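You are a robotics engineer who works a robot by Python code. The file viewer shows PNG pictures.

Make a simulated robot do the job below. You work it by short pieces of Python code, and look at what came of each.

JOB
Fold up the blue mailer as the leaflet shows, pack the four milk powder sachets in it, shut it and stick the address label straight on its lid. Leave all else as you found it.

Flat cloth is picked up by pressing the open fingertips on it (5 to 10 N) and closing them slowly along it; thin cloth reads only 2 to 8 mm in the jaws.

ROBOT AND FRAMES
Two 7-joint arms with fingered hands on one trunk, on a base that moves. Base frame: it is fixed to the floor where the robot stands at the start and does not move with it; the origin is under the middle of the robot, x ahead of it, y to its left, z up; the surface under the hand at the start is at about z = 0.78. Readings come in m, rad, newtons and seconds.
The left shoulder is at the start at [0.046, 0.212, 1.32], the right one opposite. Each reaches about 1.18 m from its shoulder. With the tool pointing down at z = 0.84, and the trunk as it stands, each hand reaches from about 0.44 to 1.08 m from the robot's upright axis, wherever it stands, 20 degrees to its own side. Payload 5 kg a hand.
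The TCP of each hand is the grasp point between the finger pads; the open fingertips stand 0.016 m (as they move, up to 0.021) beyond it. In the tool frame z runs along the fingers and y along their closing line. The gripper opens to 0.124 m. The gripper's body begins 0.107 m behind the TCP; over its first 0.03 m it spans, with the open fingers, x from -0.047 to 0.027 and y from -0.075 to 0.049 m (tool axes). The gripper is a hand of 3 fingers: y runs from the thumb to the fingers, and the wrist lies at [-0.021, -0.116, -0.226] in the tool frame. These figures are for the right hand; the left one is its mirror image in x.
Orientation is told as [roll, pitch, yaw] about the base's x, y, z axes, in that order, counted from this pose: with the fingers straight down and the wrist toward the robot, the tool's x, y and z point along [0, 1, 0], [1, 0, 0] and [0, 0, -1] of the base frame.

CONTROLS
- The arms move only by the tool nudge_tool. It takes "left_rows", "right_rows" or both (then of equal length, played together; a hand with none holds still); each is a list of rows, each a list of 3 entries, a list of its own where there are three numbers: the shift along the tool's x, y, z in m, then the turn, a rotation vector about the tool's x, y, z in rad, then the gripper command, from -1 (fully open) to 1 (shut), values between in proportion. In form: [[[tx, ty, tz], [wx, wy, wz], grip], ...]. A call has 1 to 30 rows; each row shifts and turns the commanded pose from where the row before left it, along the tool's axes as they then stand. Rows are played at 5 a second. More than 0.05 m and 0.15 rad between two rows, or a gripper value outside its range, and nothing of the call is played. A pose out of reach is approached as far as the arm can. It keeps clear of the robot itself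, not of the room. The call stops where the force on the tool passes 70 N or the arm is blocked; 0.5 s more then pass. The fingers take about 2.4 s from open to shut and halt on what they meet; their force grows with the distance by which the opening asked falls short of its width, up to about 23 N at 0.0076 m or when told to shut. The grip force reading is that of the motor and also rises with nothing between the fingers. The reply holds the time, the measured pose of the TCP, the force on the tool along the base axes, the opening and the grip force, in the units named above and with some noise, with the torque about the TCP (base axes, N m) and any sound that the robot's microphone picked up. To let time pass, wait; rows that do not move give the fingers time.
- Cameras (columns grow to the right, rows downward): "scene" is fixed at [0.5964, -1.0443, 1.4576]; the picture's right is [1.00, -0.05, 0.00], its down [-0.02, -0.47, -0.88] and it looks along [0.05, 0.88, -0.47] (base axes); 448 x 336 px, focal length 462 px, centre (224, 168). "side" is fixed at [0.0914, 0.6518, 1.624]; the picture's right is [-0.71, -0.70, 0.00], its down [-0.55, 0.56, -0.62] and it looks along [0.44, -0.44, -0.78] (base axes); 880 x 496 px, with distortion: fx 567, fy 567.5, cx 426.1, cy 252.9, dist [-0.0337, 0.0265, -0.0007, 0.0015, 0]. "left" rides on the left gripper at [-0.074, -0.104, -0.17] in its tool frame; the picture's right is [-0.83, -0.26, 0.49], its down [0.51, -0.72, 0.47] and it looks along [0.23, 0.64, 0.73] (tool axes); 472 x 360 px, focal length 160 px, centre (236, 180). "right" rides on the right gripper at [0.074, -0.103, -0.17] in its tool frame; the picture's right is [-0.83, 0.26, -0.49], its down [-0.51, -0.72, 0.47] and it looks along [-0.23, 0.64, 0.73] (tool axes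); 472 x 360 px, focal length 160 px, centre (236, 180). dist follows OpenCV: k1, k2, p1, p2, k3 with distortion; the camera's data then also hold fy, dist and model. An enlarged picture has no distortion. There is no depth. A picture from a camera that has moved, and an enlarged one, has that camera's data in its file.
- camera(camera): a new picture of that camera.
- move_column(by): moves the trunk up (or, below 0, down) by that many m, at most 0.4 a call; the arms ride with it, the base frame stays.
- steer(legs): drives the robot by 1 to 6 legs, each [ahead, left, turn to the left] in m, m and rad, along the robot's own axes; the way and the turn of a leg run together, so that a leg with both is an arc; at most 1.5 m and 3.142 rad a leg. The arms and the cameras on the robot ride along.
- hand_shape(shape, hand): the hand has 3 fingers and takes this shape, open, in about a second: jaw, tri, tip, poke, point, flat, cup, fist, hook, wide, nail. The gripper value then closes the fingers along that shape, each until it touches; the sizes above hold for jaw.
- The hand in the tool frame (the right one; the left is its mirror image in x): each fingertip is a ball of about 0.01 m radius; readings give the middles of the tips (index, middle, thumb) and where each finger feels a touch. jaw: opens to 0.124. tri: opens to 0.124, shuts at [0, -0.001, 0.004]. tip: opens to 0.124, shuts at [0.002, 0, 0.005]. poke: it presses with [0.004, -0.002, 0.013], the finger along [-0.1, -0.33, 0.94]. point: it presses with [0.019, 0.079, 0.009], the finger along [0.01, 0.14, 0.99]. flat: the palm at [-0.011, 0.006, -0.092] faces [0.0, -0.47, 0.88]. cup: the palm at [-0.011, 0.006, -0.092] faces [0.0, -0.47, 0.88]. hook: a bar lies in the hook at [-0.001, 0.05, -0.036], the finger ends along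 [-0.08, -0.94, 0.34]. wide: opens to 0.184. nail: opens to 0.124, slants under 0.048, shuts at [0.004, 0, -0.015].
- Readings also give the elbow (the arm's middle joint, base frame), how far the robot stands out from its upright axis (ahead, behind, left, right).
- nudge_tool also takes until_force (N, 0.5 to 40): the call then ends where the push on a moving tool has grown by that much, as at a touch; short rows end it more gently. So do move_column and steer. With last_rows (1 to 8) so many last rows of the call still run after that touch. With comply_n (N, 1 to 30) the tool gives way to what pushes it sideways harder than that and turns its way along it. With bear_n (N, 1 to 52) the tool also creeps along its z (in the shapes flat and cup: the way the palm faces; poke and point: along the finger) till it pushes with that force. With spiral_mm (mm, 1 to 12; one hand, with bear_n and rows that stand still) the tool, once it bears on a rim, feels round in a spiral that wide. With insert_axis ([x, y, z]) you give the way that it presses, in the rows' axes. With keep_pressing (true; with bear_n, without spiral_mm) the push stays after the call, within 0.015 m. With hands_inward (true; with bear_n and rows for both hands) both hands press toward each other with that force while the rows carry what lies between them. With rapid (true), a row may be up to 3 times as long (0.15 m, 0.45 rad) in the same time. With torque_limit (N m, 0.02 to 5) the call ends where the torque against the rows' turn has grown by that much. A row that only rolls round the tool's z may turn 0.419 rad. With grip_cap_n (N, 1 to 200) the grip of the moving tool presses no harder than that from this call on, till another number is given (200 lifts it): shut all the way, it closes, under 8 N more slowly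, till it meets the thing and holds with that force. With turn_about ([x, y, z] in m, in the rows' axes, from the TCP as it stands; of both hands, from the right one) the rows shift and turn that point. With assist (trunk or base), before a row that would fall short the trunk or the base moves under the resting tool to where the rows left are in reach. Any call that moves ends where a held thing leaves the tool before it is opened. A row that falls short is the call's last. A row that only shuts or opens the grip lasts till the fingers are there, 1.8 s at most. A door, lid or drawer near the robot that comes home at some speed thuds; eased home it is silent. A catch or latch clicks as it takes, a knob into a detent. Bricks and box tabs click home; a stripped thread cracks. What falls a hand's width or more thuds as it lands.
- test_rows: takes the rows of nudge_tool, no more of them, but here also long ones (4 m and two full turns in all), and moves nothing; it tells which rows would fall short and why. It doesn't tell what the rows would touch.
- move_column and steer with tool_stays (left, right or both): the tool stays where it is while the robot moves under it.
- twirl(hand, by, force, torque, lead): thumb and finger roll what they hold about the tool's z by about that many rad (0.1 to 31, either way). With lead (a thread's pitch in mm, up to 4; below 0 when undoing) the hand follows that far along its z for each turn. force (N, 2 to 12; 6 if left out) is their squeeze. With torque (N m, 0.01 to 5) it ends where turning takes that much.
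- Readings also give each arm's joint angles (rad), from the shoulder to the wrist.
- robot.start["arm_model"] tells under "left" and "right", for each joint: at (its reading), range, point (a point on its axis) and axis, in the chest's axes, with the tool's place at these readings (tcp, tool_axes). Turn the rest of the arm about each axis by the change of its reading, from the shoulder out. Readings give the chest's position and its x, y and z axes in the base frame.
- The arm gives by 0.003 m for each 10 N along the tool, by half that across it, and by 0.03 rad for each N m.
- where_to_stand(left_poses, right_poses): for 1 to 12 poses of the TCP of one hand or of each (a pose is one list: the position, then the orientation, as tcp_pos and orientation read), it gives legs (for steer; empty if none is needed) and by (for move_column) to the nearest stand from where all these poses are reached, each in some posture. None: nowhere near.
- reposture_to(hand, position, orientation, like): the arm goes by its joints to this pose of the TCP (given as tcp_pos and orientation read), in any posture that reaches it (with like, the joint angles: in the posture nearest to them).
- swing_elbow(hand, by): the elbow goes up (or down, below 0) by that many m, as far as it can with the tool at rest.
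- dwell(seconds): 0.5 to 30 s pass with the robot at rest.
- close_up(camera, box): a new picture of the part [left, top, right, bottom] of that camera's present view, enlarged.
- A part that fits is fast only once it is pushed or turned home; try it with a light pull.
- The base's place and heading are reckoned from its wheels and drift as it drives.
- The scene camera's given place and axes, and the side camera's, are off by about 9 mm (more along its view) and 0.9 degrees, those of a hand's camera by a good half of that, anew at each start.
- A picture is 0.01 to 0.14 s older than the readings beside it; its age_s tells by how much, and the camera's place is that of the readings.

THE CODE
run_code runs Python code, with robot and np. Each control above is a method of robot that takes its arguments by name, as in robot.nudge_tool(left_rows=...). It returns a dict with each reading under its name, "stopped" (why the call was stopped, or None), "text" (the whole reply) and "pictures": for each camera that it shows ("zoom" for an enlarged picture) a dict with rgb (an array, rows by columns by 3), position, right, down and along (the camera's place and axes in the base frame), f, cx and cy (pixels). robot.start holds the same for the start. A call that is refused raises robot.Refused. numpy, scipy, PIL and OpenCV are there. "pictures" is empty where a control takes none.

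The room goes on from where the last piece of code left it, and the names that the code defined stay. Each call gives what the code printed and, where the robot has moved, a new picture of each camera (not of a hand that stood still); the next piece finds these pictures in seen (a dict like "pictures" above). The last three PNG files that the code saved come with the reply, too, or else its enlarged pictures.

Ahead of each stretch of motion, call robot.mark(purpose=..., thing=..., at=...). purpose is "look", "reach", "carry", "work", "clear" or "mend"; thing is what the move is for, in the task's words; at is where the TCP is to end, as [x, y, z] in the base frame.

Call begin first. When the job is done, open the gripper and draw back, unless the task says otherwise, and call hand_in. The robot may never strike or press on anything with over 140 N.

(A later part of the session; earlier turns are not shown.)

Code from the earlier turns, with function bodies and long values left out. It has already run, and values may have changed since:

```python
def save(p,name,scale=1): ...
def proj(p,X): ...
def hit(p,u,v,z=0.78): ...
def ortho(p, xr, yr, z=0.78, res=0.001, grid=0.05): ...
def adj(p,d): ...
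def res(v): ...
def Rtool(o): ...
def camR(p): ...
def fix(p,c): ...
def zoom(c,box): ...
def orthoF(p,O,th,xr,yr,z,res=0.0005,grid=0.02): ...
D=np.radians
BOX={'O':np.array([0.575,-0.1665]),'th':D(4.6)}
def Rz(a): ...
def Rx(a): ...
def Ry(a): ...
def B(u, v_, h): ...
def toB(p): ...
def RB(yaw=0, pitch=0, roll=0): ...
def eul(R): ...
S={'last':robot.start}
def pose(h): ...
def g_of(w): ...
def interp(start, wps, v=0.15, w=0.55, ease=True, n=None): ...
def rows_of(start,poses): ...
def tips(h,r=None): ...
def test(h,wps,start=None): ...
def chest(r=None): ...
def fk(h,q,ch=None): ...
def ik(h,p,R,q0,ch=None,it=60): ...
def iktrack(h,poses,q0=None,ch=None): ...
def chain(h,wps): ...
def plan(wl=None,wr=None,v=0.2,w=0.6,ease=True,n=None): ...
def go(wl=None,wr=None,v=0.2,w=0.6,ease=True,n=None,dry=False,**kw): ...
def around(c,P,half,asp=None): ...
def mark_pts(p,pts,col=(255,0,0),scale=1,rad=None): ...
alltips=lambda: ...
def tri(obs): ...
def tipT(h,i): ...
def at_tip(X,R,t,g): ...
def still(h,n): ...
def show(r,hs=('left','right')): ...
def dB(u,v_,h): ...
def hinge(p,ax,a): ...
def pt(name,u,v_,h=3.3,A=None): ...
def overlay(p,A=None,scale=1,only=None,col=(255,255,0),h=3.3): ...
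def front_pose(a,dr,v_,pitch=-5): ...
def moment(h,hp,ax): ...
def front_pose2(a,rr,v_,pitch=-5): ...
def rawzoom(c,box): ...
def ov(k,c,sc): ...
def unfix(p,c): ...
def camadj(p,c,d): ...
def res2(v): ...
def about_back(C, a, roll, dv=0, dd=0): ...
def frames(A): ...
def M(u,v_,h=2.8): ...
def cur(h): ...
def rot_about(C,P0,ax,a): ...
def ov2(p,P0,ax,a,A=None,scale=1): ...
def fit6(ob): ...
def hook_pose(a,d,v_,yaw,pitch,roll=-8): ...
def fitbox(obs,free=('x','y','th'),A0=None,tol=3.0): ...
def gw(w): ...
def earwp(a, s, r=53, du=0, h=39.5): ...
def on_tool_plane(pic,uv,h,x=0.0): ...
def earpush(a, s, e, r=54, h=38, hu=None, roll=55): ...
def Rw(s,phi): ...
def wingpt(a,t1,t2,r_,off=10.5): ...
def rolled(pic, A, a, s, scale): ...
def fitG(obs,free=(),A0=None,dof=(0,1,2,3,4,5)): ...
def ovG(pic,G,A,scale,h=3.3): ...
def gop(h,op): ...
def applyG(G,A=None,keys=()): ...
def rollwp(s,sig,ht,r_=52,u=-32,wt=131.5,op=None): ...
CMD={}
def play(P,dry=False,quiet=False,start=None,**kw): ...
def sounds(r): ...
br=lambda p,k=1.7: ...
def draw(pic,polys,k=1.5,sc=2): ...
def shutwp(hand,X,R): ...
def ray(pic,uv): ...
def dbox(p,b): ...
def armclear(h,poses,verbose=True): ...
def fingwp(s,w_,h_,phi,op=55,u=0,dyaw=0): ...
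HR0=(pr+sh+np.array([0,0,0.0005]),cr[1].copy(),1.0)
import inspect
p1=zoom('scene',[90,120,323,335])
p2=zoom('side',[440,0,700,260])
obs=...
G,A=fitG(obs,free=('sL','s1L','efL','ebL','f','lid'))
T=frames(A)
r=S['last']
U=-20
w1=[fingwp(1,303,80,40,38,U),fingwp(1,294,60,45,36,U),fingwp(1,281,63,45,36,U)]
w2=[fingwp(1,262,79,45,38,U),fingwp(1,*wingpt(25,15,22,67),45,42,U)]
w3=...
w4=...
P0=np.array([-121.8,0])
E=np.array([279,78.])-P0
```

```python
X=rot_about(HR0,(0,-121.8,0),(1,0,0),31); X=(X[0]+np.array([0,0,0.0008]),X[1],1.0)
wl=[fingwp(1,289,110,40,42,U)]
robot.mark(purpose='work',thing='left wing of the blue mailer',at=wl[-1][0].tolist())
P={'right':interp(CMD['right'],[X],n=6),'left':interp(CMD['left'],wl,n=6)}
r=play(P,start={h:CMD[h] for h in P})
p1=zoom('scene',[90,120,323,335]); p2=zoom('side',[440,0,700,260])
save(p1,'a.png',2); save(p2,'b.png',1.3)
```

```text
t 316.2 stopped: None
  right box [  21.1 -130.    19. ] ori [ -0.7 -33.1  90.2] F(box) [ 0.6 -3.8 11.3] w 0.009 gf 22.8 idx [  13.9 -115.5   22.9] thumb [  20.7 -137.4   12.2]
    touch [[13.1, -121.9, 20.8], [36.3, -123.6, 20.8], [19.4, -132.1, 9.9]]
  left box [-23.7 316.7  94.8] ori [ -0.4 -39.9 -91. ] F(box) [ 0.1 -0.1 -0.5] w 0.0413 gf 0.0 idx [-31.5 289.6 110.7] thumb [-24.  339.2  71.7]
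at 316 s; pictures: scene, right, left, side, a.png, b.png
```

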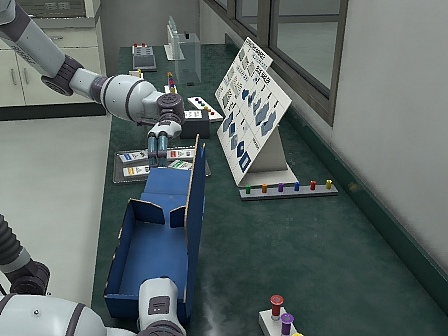

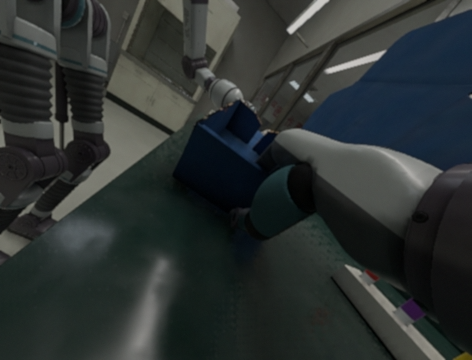

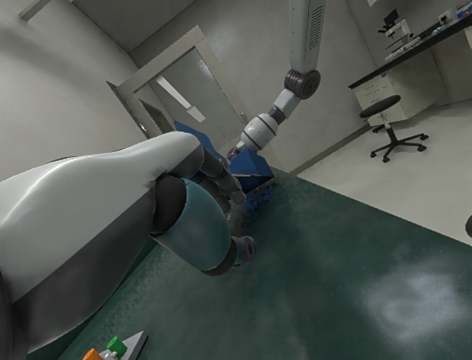

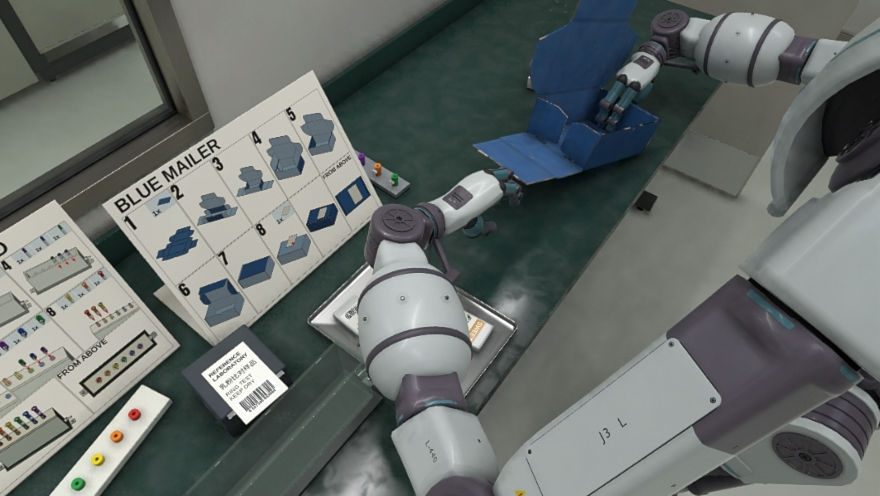

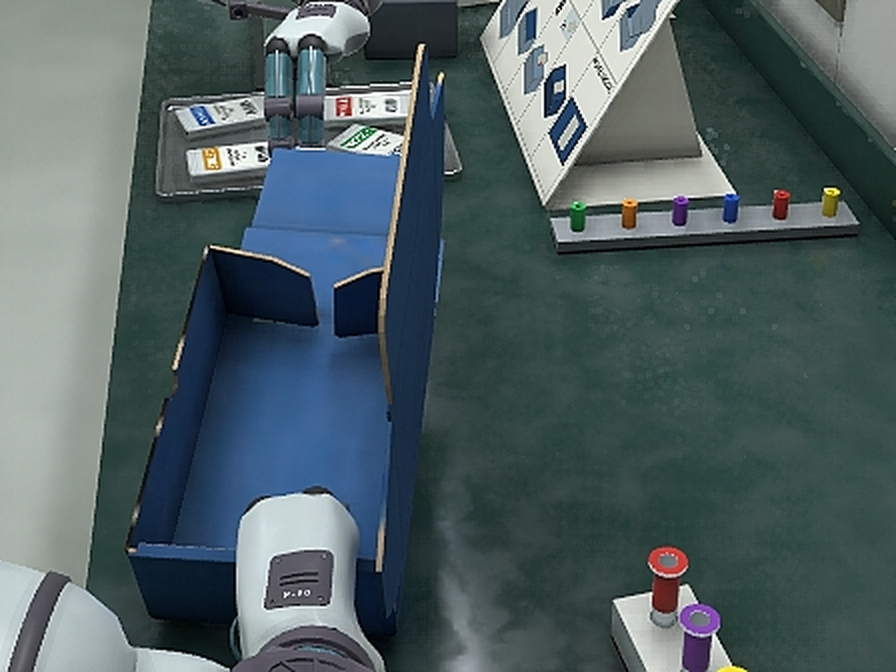

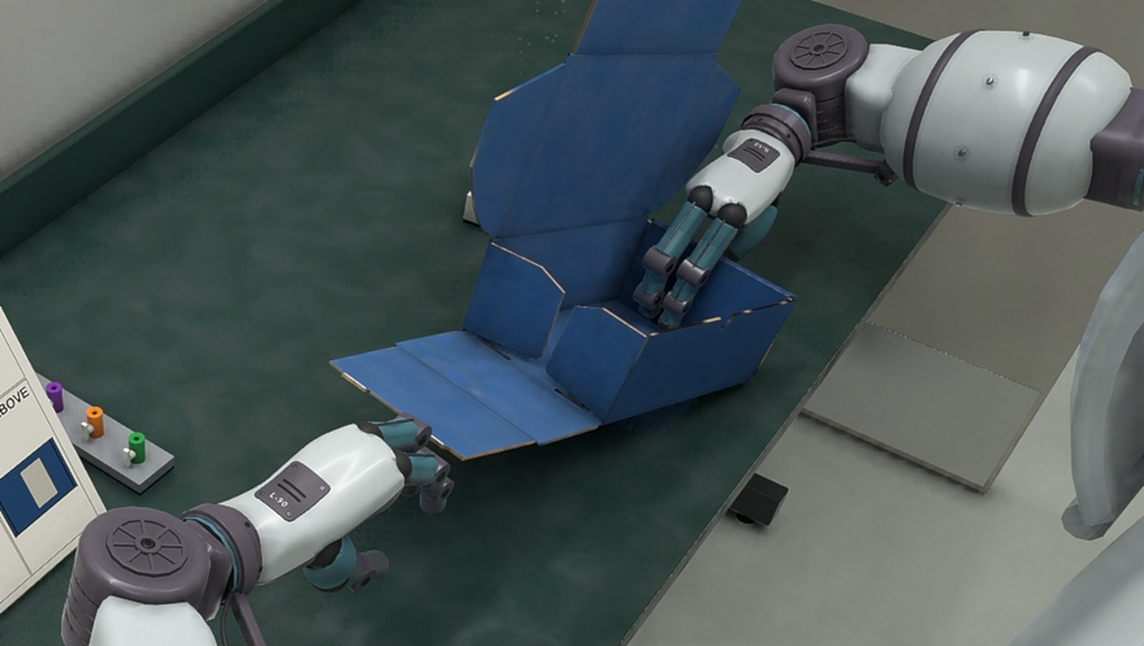

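```python
obs=[(p2,1.3,'s2L',M(-71,287),(464,459)),(p2,1.3,'s2L',M(71,287),(330,362)),(p2,1.3,'dL',M(274,181),(495,99)),(p2,1.3,'efL',M(-139,189),(578,307)),
(p2,1.3,'f',M(-156,117),(647,336)),(p2,1.3,'b',M(157,117),(492,241)),(p2,1.3,'f',M(-156,-117),(795,298)),(p2,1.3,'sL',M(-77,201.5),(538,445)),(p2,1.3,'sL',M(-77,120),(600,426)),(p2,1.3,'ebL',M(139,189),(563,292)),(p2,1.3,'ebL',M(83,189),(541,358)),
(p1,2,'s2L',M(-71,287),(276,149)),(p1,2,'f',M(-156,117),(211,247)),(p1,2,'efL',M(-139,189),(311,275)),(p1,2,'ebL',M(139,189),(335,285)),(p1,2,'ebL',M(83,189),(337,337)),(p1,2,'efL',M(-83,189),(316,326)),(p1,2,'f',M(-156,-117),(127,549))]
G,A=fitG(obs,free=('sL','s1L','efL','ebL','f','b','lid'))
save(ovG(p1,G,A,2),'a.png'); save(ovG(p2,G,A,1.3),'b.png')
T=frames(A)
for nm,X in [('s2L',M(-71,287)),('s2L',M(71,287)),('s2L',M(-45,287)),('floor',M(-76,-120,0)),('floor',M(76,-120,0)),('floor',M(0,120,0))]:
    print(nm,(G@T[nm]@np.r_[X,1])[:3].round(1))
```

```text
pose [11.2 -9.5 42.3 18.5  1.1 -4.7] {'sL': -0.8, 's1L': 3.4, 'efL': 98.4, 'ebL': 104.5, 'f': 87.0, 'b': 86.5, 'lid': 3.9} rms 0.92 max 2.7 16
s2L [-35.7 266.7 141.1]
s2L [106.5 255.6 136.7]
s2L [ -9.6 264.7 140.3]
floor [ -75.1 -117.4    6.5]
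floor [  77.1 -129.4    1.7]
floor [ 21.3 104.5  80.6]
at 316 s; pictures: a.png, b.png
```

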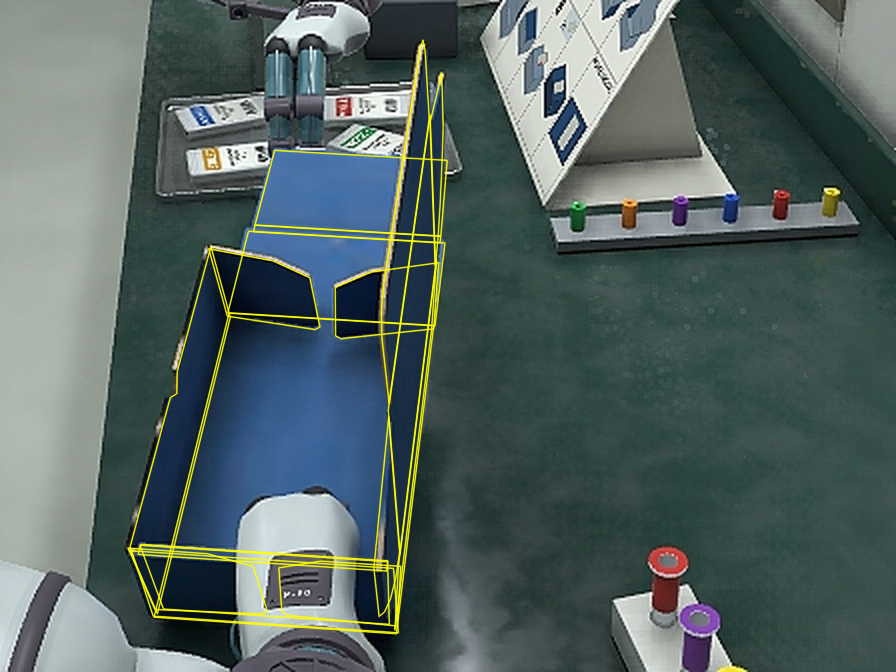

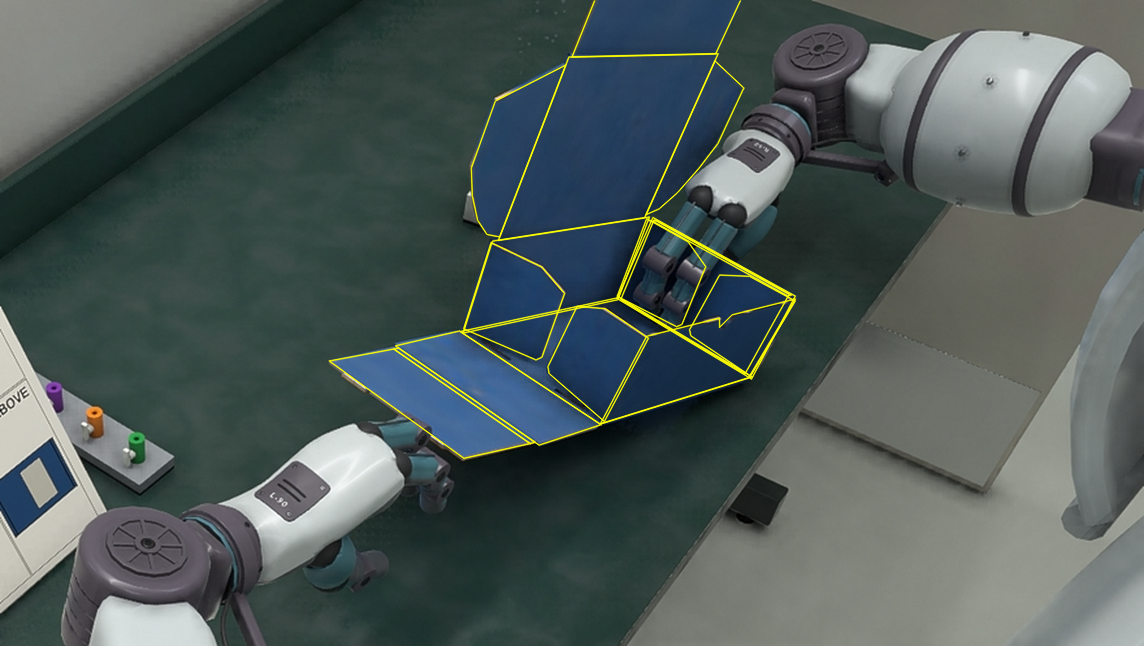

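```python
U=6
wl=[fingwp(1,281,113,42,42,2),fingwp(1,264,118,44,42,U)]
armclear('left',wl)
robot.mark(purpose='work',thing='left wing of the blue mailer',at=wl[-1][0].tolist())
r=play({'left':interp(CMD['left'],wl,n=6)},start={'left':CMD['left']})
show(r,('right',))
p1=zoom('scene',[90,120,323,335]); p2=zoom('side',[440,0,700,260])
save(p1,'a.png',2); save(p2,'b.png',1.3)
```

```text
{'trough': 15, 'disp': 114, 'tray': 95} elbow [0.14 0.5  1.  ] wrist [0.53 0.29 0.96] q [ 0.45  0.7  -0.62  1.72  2.12 -1.03 -1.52] err 0.0
t 317.7 stopped: None
  left box [  2.  292.3 101.8] ori [ -0.4 -43.8 -90.6] F(box) [-0.2  0.1  0.1] w 0.042 gf 0.0 idx [ -5.7 266.4 119.5] thumb [  1.5 313.2  77.2]
t 317.7 stopped: None
  right box [  21.  -130.    19.2] ori [ -0.7 -33.3  90.2] F(box) [-0.3 -1.2 10.7] w 0.0093 gf 23.0 idx [  13.8 -115.6   23.2] thumb [  20.6 -137.3   12.3]
    touch [[13.4, -121.5, 20.1], [35.3, -123.0, 20.3], [19.3, -131.5, 9.6]]
at 318 s; pictures: scene, left, side, a.png, b.png
```

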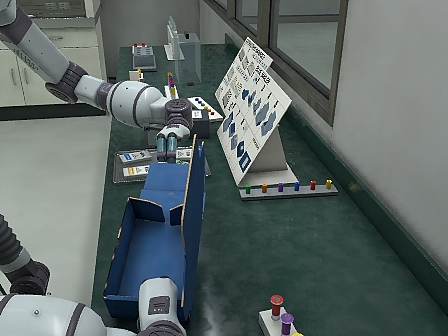

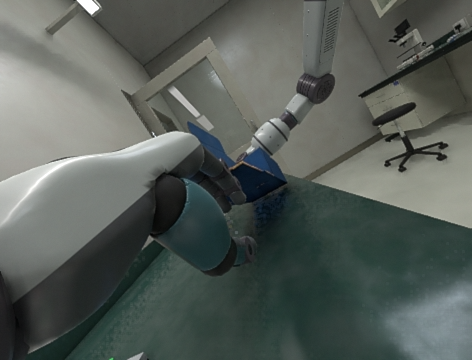

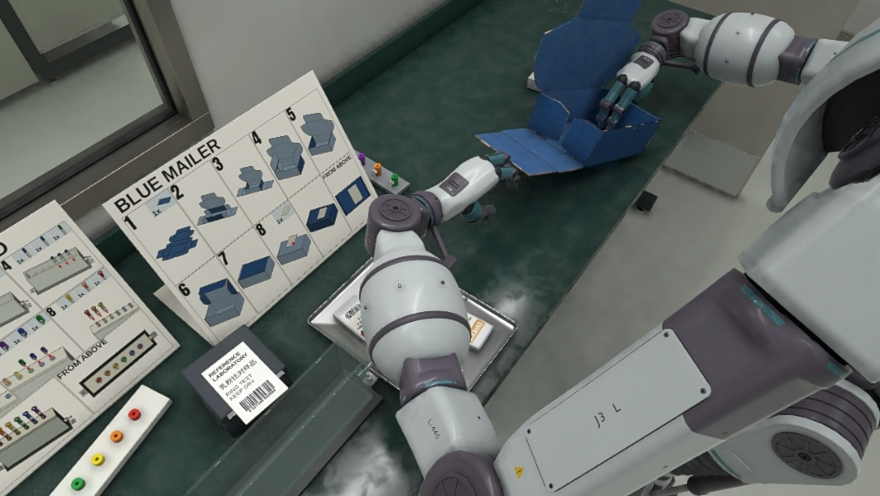

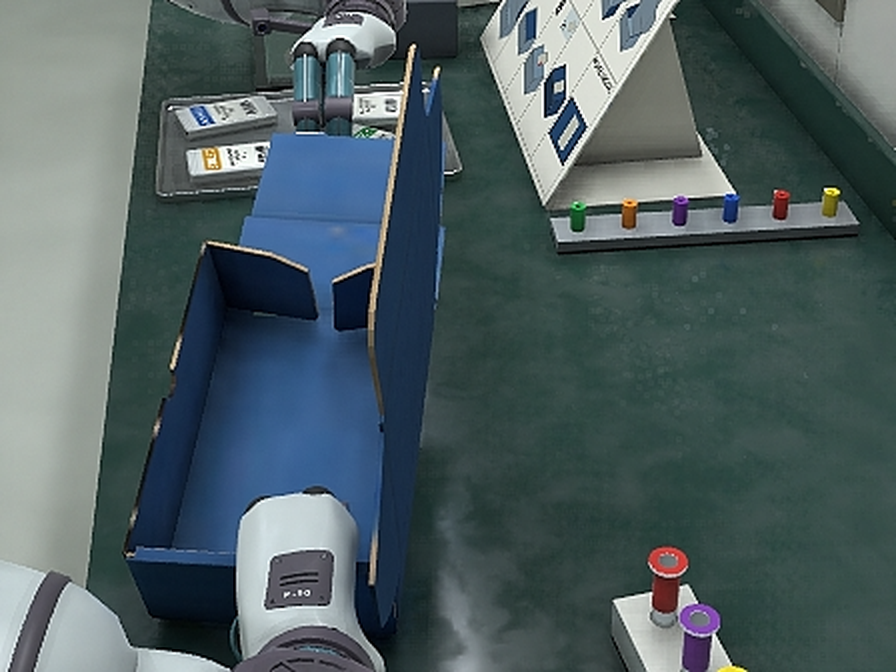

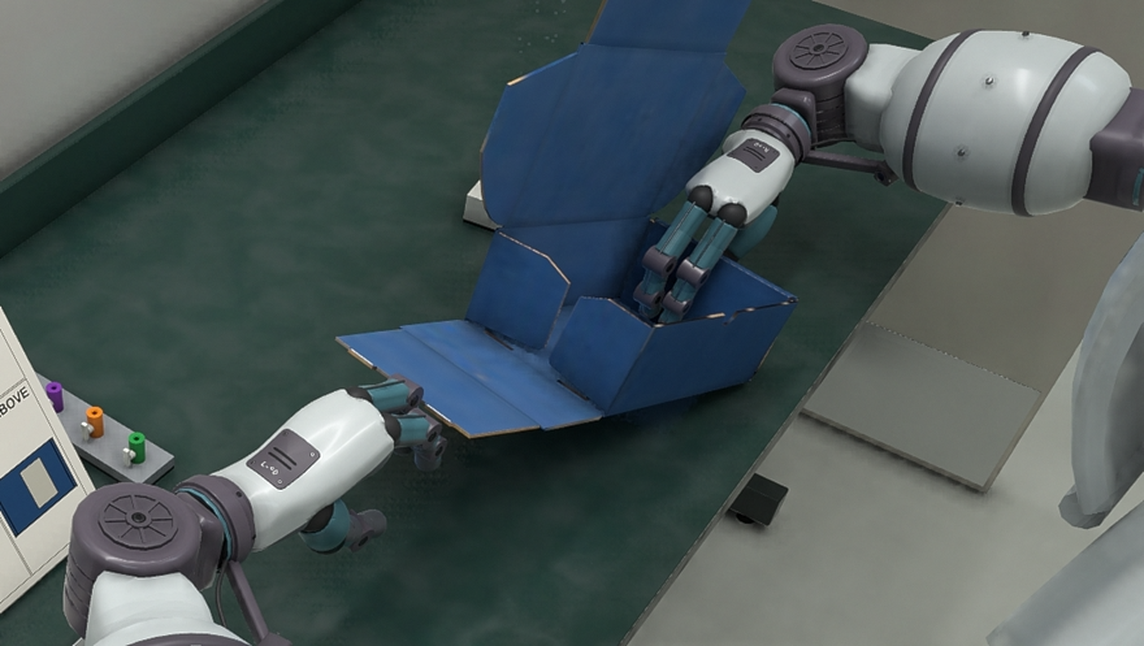

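```python
obs=[(p2,1.3,'s2L',M(-71,287),(469,437)),(p2,1.3,'s2L',M(71,287),(336,337)),(p2,1.3,'dL',M(274,181),(508,84)),(p2,1.3,'efL',M(-139,189),(581,298)),
(p2,1.3,'f',M(-156,117),(652,326)),(p2,1.3,'b',M(157,117),(499,231)),(p2,1.3,'f',M(-156,-117),(797,299)),(p2,1.3,'sL',M(-77,201.5),(542,429)),(p2,1.3,'sL',M(77,201.5),(401,327)),(p2,1.3,'sL',M(-77,120),(602,417)),(p2,1.3,'ebL',M(139,189),(569,281)),
(p1,2,'s2L',M(-71,287),(272,133)),(p1,2,'f',M(-156,117),(206,242)),(p1,2,'efL',M(-139,189),(308,268)),(p1,2,'ebL',M(139,189),(334,280)),(p1,2,'ebL',M(83,189),(337,331)),(p1,2,'efL',M(-83,189),(314,319)),(p1,2,'f',M(-156,-117),(125,554)),(p1,2,'sL',M(-77,201.5),(245,216))]
G,A=fitG(obs,free=('sL','s1L','efL','ebL','f','b','lid'))
T=frames(A)
for nm,X in [('s2L',M(-71,287)),('s2L',M(71,287)),('s2L',M(-20,287)),('floor',M(-76,-120,0)),('floor',M(76,-120,0)),('floor',M(0,120,0))]:
    print(nm,(G@T[nm]@np.r_[X,1])[:3].round(1))
pl=zoom('left',[170,110,330,250]); save(br(pl,1.6),'c.png',2)
```

```text
pose [10.7 -9.3 47.4 20.6  0.  -5.1] {'sL': 2.1, 's1L': 0.8, 'efL': 98.3, 'ebL': 107.0, 'f': 87.6, 'b': 85.6, 'lid': 5.0} rms 1.12 max 3.4 16
s2L [-35.4 262.1 159. ]
s2L [106.8 249.7 156.7]
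s2L [ 15.7 257.7 158.2]
floor [ -75.9 -115.1    6.4]
floor [  76.3 -128.4    3.9]
floor [ 21.2 103.1  89.7]
at 318 s; pictures: c.png
```

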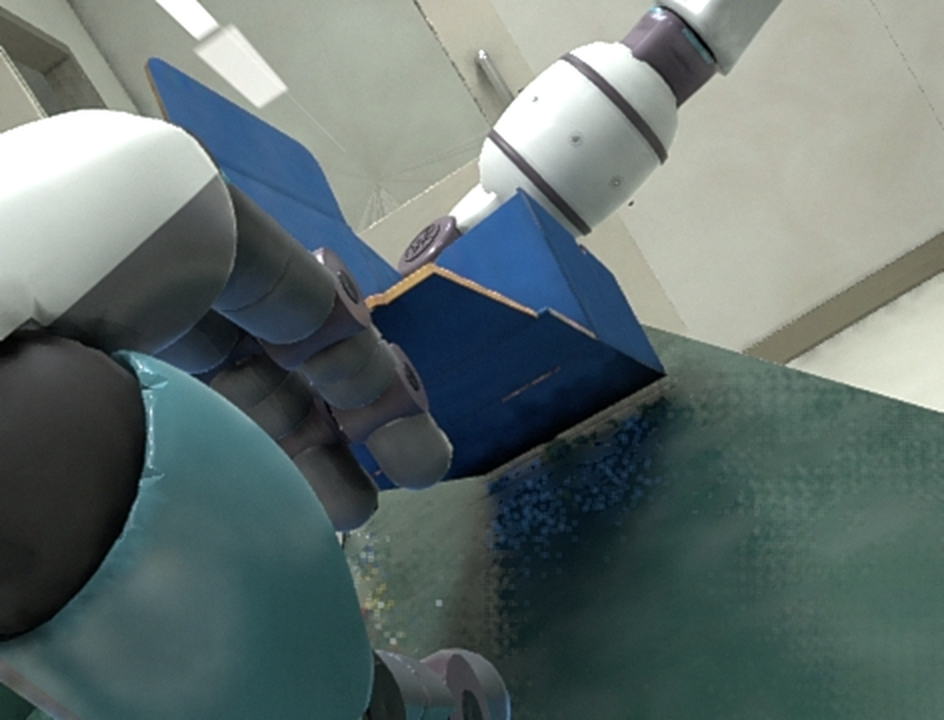

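```python
U=4
wr=[rot_about(HR0,(0,-121.8,0),(1,0,0),a) for a in (24,16,8)]+[(HR0[0]+np.array([0,0,0.0005]),HR0[1],1.0)]
wl=[fingwp(1,258,115,45,42,5),fingwp(1,250,106,45,42,U),fingwp(1,242,98,45,42,U),fingwp(1,238,97,45,42,U)]
armclear('left',wl)
PR=interp(CMD['right'],wr,n=12); PL=interp(CMD['left'],wl,n=10); PL=PL+[PL[-1]]*2
robot.mark(purpose='work',thing='left wing of the blue mailer',at=wl[-1][0].tolist())
r=play({'right':PR,'left':PL},start={h:CMD[h] for h in ('left','right')})
p1=zoom('scene',[90,120,323,335]); p2=zoom('side',[440,0,700,260])
save(p1,'a.png',2); save(p2,'b.png',1.3)
pl=zoom('left',[170,110,330,250]); save(br(pl,1.6),'c.png',2)
```

```text
{'trough': 15, 'disp': 122, 'tray': 71} elbow [0.15 0.48 0.99] wrist [0.52 0.26 0.94] q [ 0.44  0.65 -0.65  1.69  2.11 -1.01 -1.55] err 0.0002
t 320.7 stopped: None
  right box [  21.  -119.1   17.8] ori [ 0.2 -2.3 89.8] F(box) [ 0.6 -0.9  6.2] w 0.009 gf 22.8 idx [  13.7 -108.2   14.6] thumb [  19.1 -131.4   13.7]
    touch [[11.8, -111.8, 9.8], [35.9, -115.2, 15.5], [21.2, -123.6, 15.1]]
  left box [  0.6 264.9  79.2] ori [ -0.3 -44.7 -90.8] F(box) [-0.9  0.1 -0.9] w 0.043 gf 0.0 idx [ -7.1 239.2  97.3] thumb [  0.3 285.3  54.3]
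    touch [None, [17.0, 228.4, 127.5], None]
at 321 s; pictures: scene, right, left, side, a.png, b.png, c.png
```

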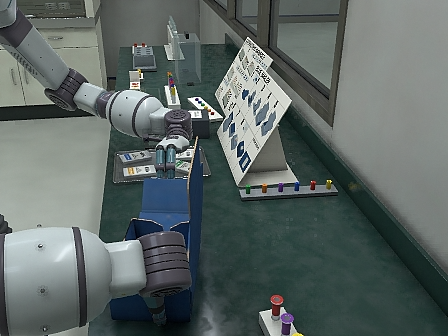

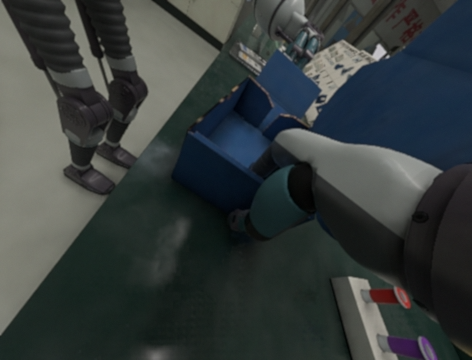

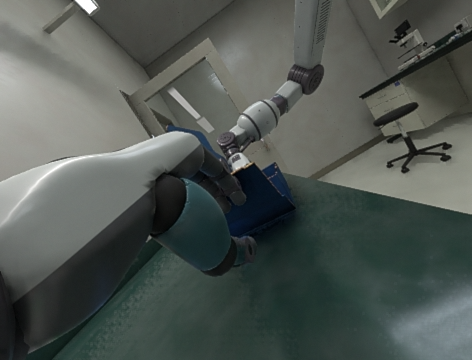

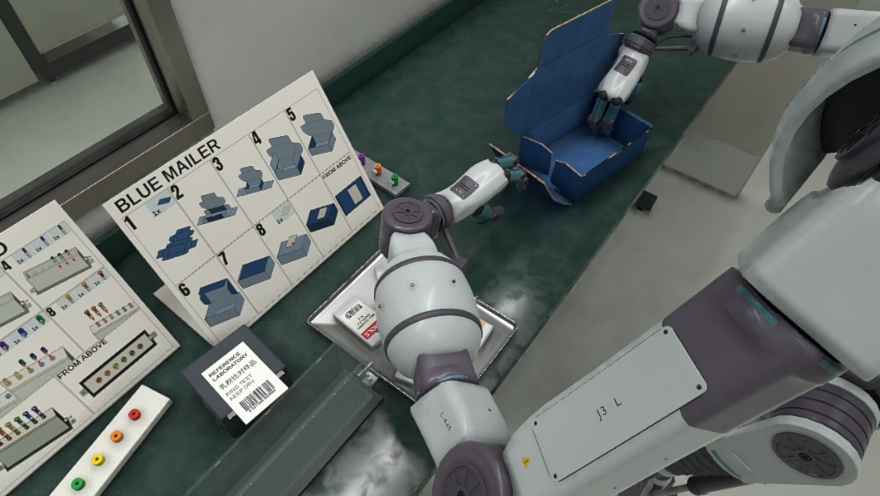

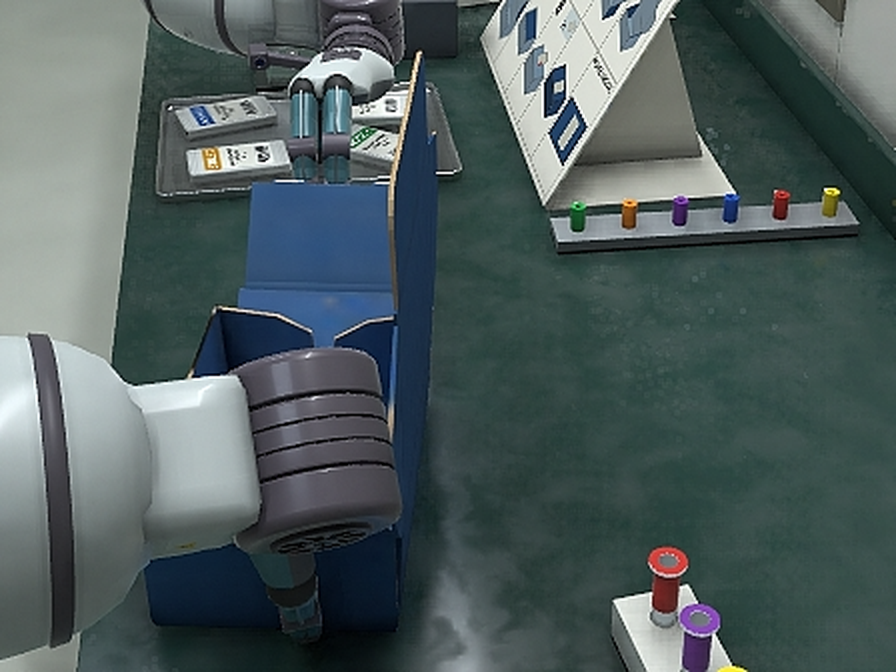

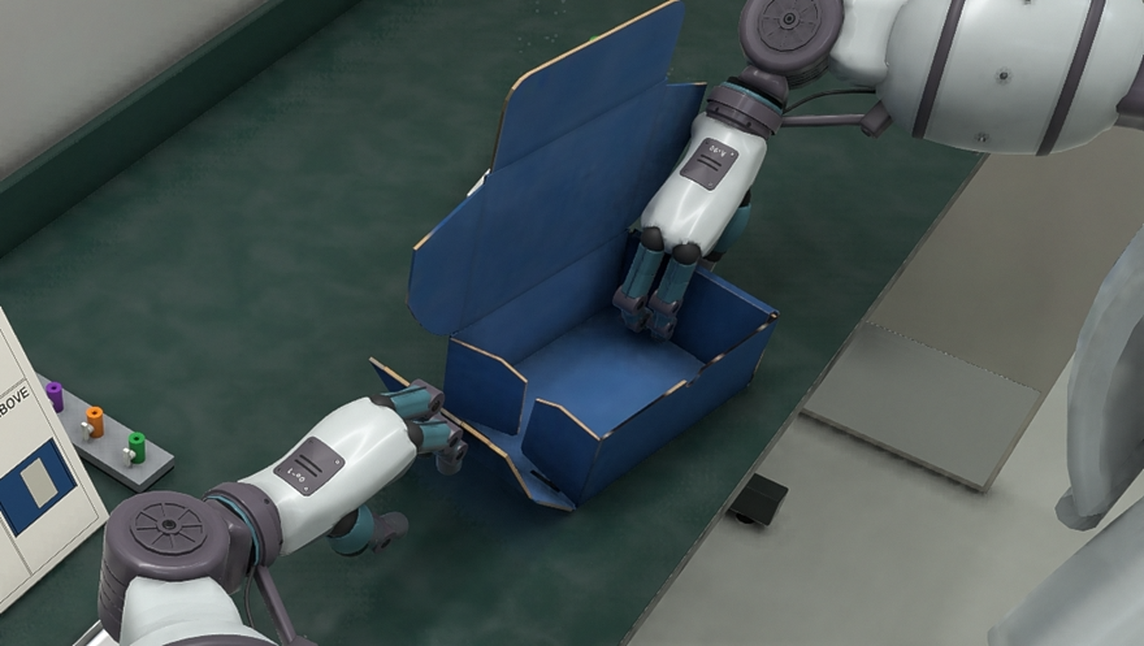

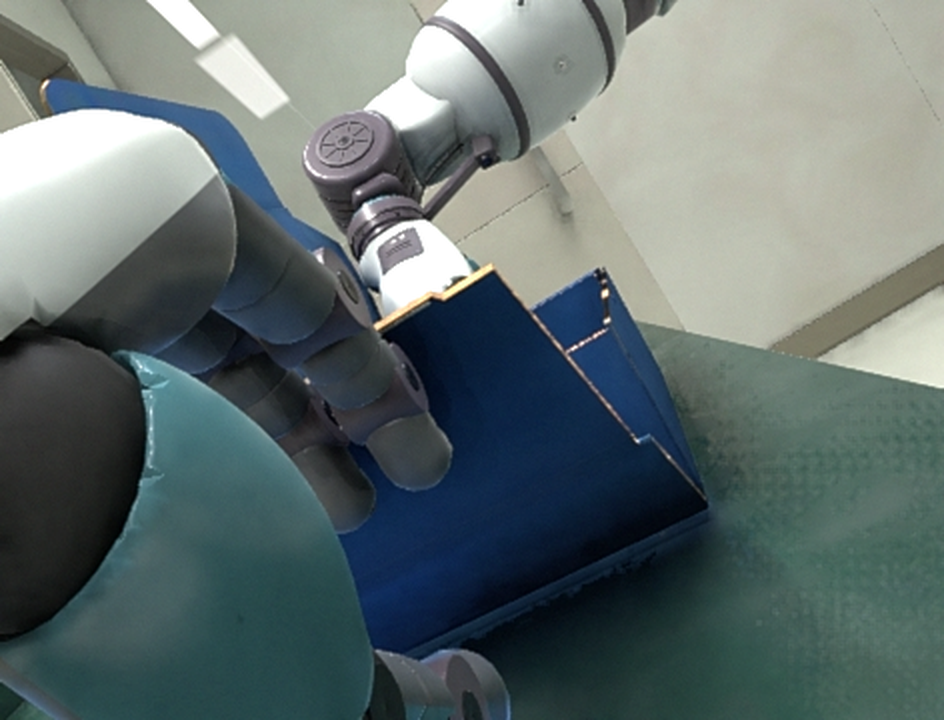

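```python
robot.mark(purpose='work',thing='blue mailer, held down',at=pose('right')[0].tolist())
r=robot.nudge_tool(right_rows=still('right',4),bear_n=24,keep_pressing=True); CMD['right']=None; show(r)
p1=zoom('scene',[90,120,323,335]); p2=zoom('side',[440,0,700,260])
save(p1,'a.png',2); save(p2,'b.png',1.3)
pl=zoom('left',[170,110,330,250]); save(br(pl,1.6),'c.png',2)
```

```text
t 321.8 stopped: None
  left box [2.000e-01 2.643e+02 7.890e+01] ori [ -0.3 -44.9 -90.9] F(box) [ 0.8  1.2 -0.6] w 0.0425 gf 0.0 idx [ -7.6 238.7  97. ] thumb [-2.000e-01  2.847e+02  5.390e+01]
    touch [None, [16.8, 227.1, 127.3], None]
  right box [  21.3 -118.9   17.7] ori [ 0.1 -2.5 89.6] F(box) [-0.  -3.4 27.1] w 0.0071 gf 22.6 idx [  13.2 -107.7   14.2] thumb [  19.3 -131.1   13.6]
    touch [[10.2, -110.4, 8.7], [36.0, -116.1, 15.6], [21.4, -124.5, 15.1]]
   {'left_mean force': [-0.01, 0.57, -0.07], 'right_mean force': [-0.66, -1.23, 19.82], 'right_still pressing with': 24}
at 322 s; pictures: scene, side, a.png, b.png, c.png
```

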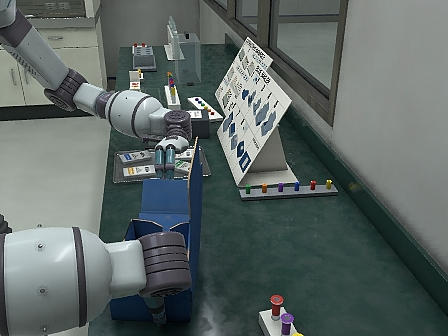

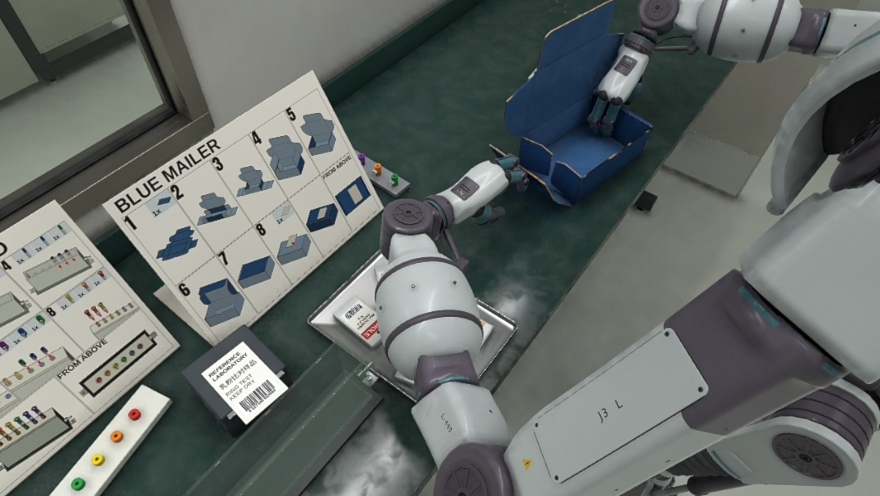

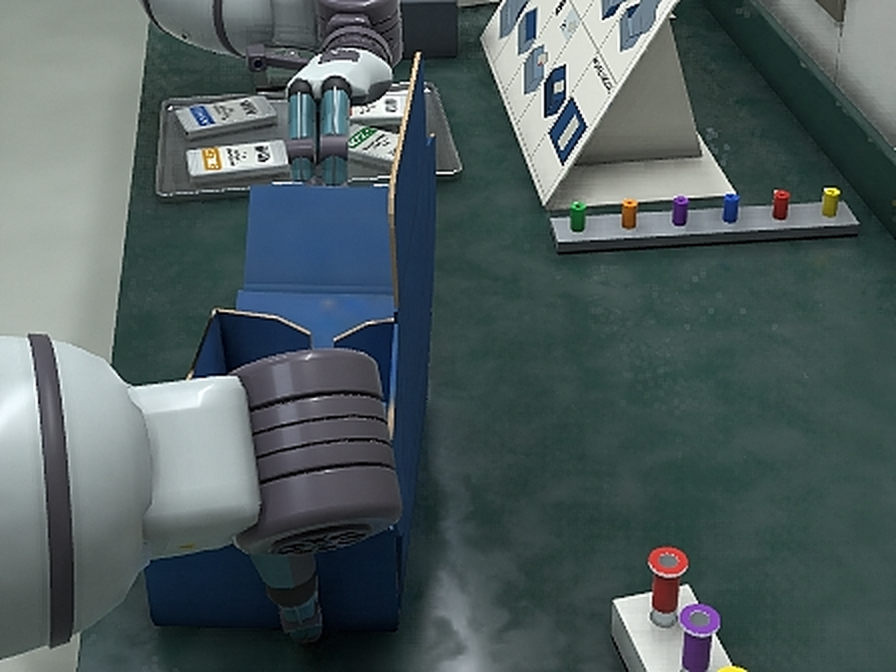

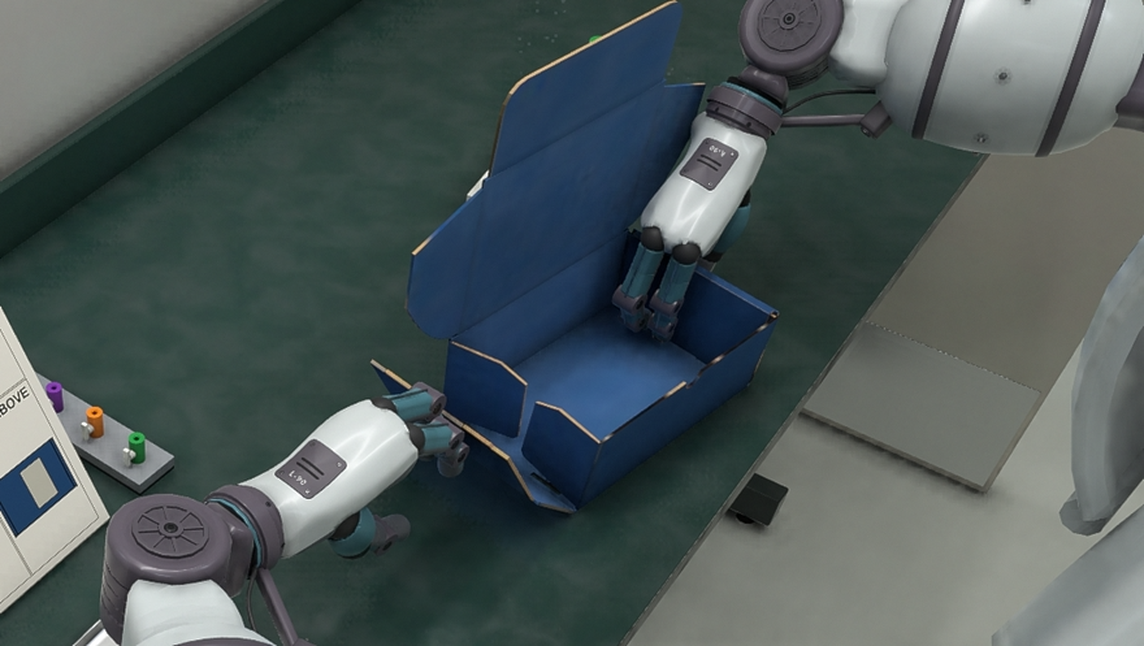

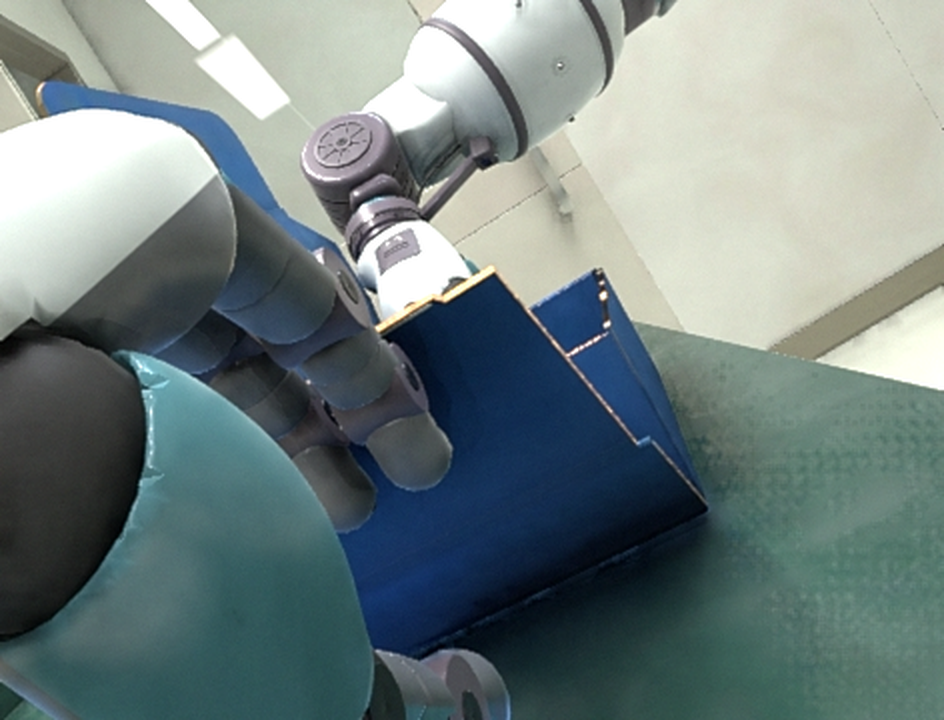

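```python
np.set_printoptions(suppress=True)
obs=[(p2,1.3,'s2L',M(-71,287),(509,460)),(p2,1.3,'s2L',M(71,287),(372,361)),(p2,1.3,'dL',M(274,181),(413,253)),(p2,1.3,'efL',M(-139,189),(538,403)),
(p2,1.3,'f',M(-156,117),(599,441)),(p2,1.3,'b',M(157,117),(449,341)),(p2,1.3,'f',M(-156,-117),(778,314)),(p2,1.3,'sL',M(-77,201.5),(534,503)),(p2,1.3,'sL',M(-77,120),(572,514)),(p2,1.3,'ebL',M(139,189),(526,384)),(p2,1.3,'ebL',M(83,189),(516,438)),
(p1,2,'s2L',M(-71,287),(251,185)),(p1,2,'f',M(-156,117),(215,309)),(p1,2,'efL',M(-139,189),(310,335)),(p1,2,'ebL',M(139,189),(335,340)),(p1,2,'sL',M(-77,201.5),(238,290)),(p1,2,'floor',M(-76,-120,0),(152,626)),(p1,2,'floor',M(76,-120,0),(398,630)),
(pl,2,'s2L',M(-71,287,0),(495,272)),(pl,2,'sL',M(-77,201.5,0),(649,440)),(pl,2,'sL',M(-77,120,0),(708,510)),(pl,2,'f',M(-156,-117),(600,270))]
G,A=fitG(obs,free=('sL','s1L','s2L','efL','ebL','f','b','lid'))
G,A=fitG(obs,free=('sL','s1L','s2L','efL','ebL','f','b','lid'),dof=(0,1,5))
save(ovG(p1,G,A,2),'a.png'); save(ovG(p2,G,A,1.3),'b.png'); save(ovG(pl,G,A,2),'c.png')
```

```text
pose [ 7.6  1.7 -1.2  0.3 -0.  -3.2] {'sL': 41.0, 's1L': -26.9, 's2L': 47.0, 'efL': 99.8, 'ebL': 105.5, 'f': 87.1, 'b': 86.3, 'lid': 3.5} rms 1.15 max 4.0 6
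pose [ 7.5  1.2  0.   0.   0.  -3.2] {'sL': 40.8, 's1L': -27.6, 's2L': 48.3, 'efL': 99.8, 'ebL': 105.2, 'f': 87.1, 'b': 86.5, 'lid': 3.4} rms 1.15 max 2.6 6
at 322 s; pictures: a.png, b.png, c.png
```

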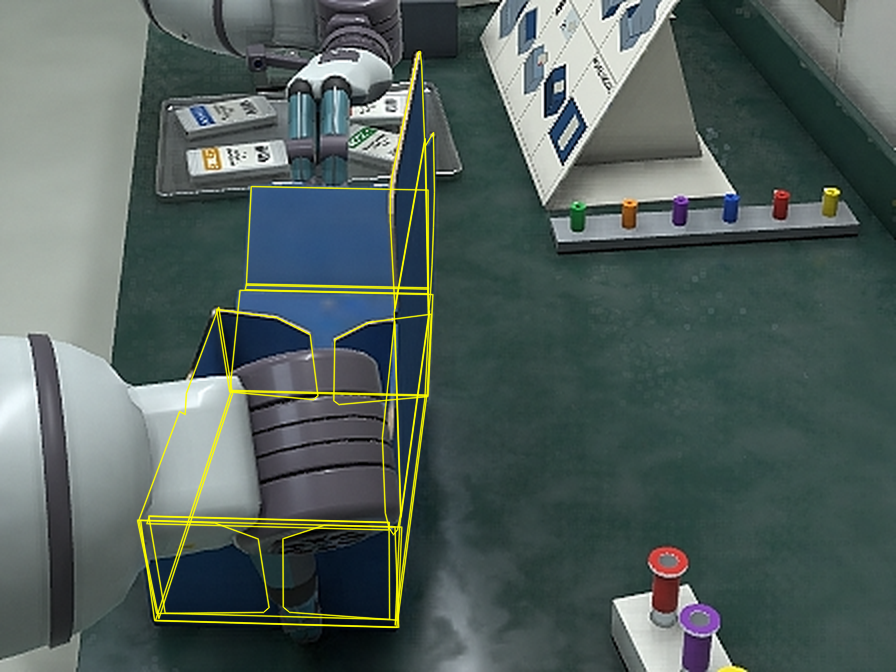

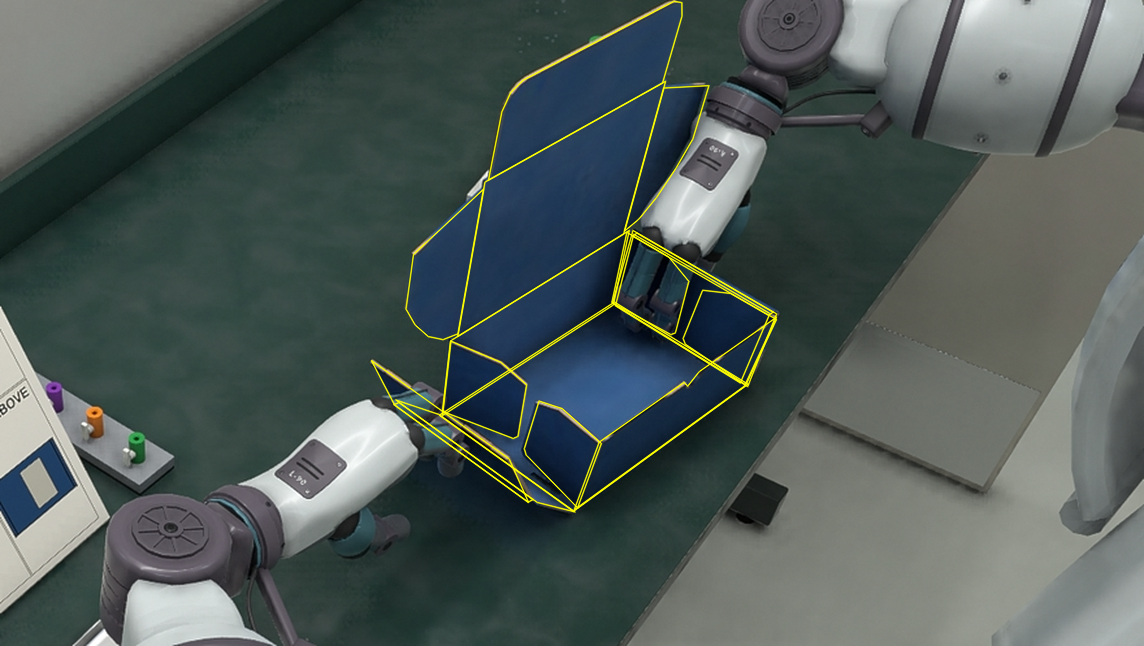

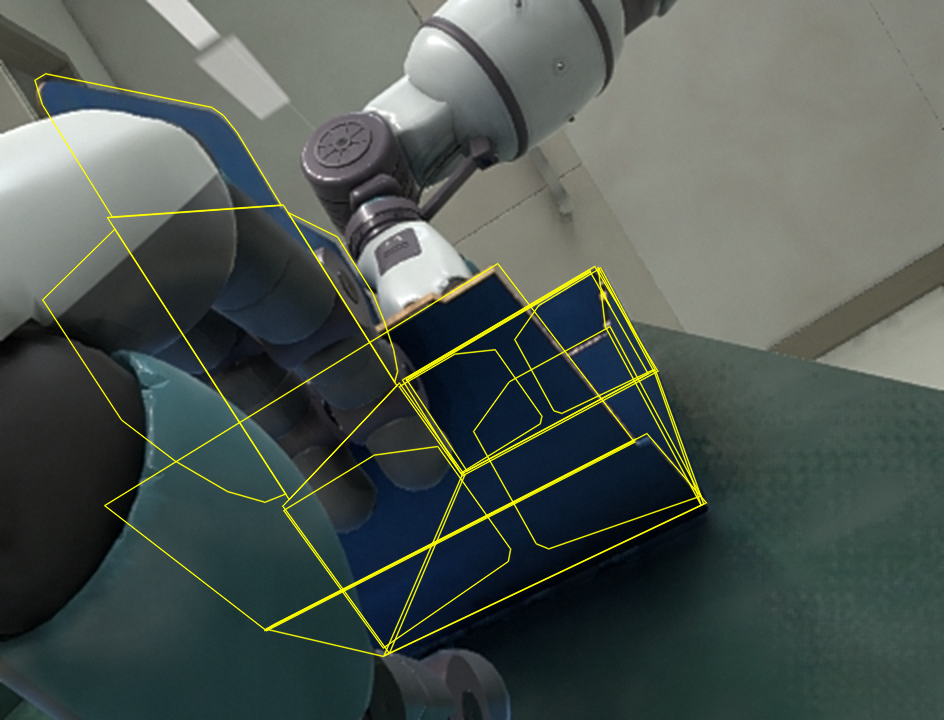

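```python
applyG(G,A,('efL','ebL','f','b','lid')); print(BOX)
U=-19
w3=[fingwp(1,*wingpt(50,13,17,63),45,42,U),fingwp(1,*wingpt(68,16,21,62),41,42,U),fingwp(1,*wingpt(88,19,22,58),37,42,U),fingwp(1,*wingpt(90,30,28,54),34,42,U)]
print(toB(tips('left')[:2].mean(0)), [wingpt(*x).round(0) for x in [(50,13,17,63),(68,16,21,62),(88,19,22,58),(90,30,28,54)]])
armclear('left',w3)
robot.mark(purpose='work',thing='left wing of the blue mailer',at=w3[-1][0].tolist())
r=play({'left':interp(CMD['left'],w3,v=0.075)},start={'left':CMD['left']}); show(r,('right',)); sounds(r)
p1=zoom('scene',[90,120,323,335]); p2=zoom('side',[440,0,700,260])
save(p1,'a.png',2); save(p2,'b.png',1.3)
pl=zoom('left',[170,110,350,290]); save(br(pl,1.6),'c.png',2)
```

```text
{'O': array([ 0.49930203, -0.24188187]), 'th': np.float64(-0.0771778601900247)}
[-16.67765141 237.2429128   97.35218084] [array([197., 130.]), array([146., 147.]), array([ 93., 141.]), array([ 77., 127.])]
{'trough': 40, 'disp': 155, 'tray': 98} elbow [0.24 0.42 1.  ] wrist [0.52 0.08 1.02] q [ 0.68  0.52 -0.94  1.8   1.7  -0.83 -1.08] err 0.0001
t 325.1 stopped: None
  left box [-22.4 107.8 115.3] ori [ -0.3 -34.1 -94. ] F(box) [1.  2.  0.9] w 0.0411 gf 0.1 idx [-30.   80.2 128.2] thumb [-22.8 132.5  94.6]
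    touch [[-36.3, 71.9, 119.0], None, None]
   {'right_still pressing with': 24}
t 325.1 stopped: None
  right box [  20.5 -119.3   17.8] ori [ 0.2 -2.2 89.7] F(box) [-1.2 -0.2 23.2] w 0.0066 gf 23.0 idx [  11.7 -108.7   14.3] thumb [  19.1 -131.7   13.7]
    touch [[10.1, -111.9, 8.7], [35.0, -115.4, 14.6], [20.2, -124.3, 15.0]]
   {'right_still pressing with': 24}
at 325 s; pictures: scene, left, side, a.png, b.png, c.png
```

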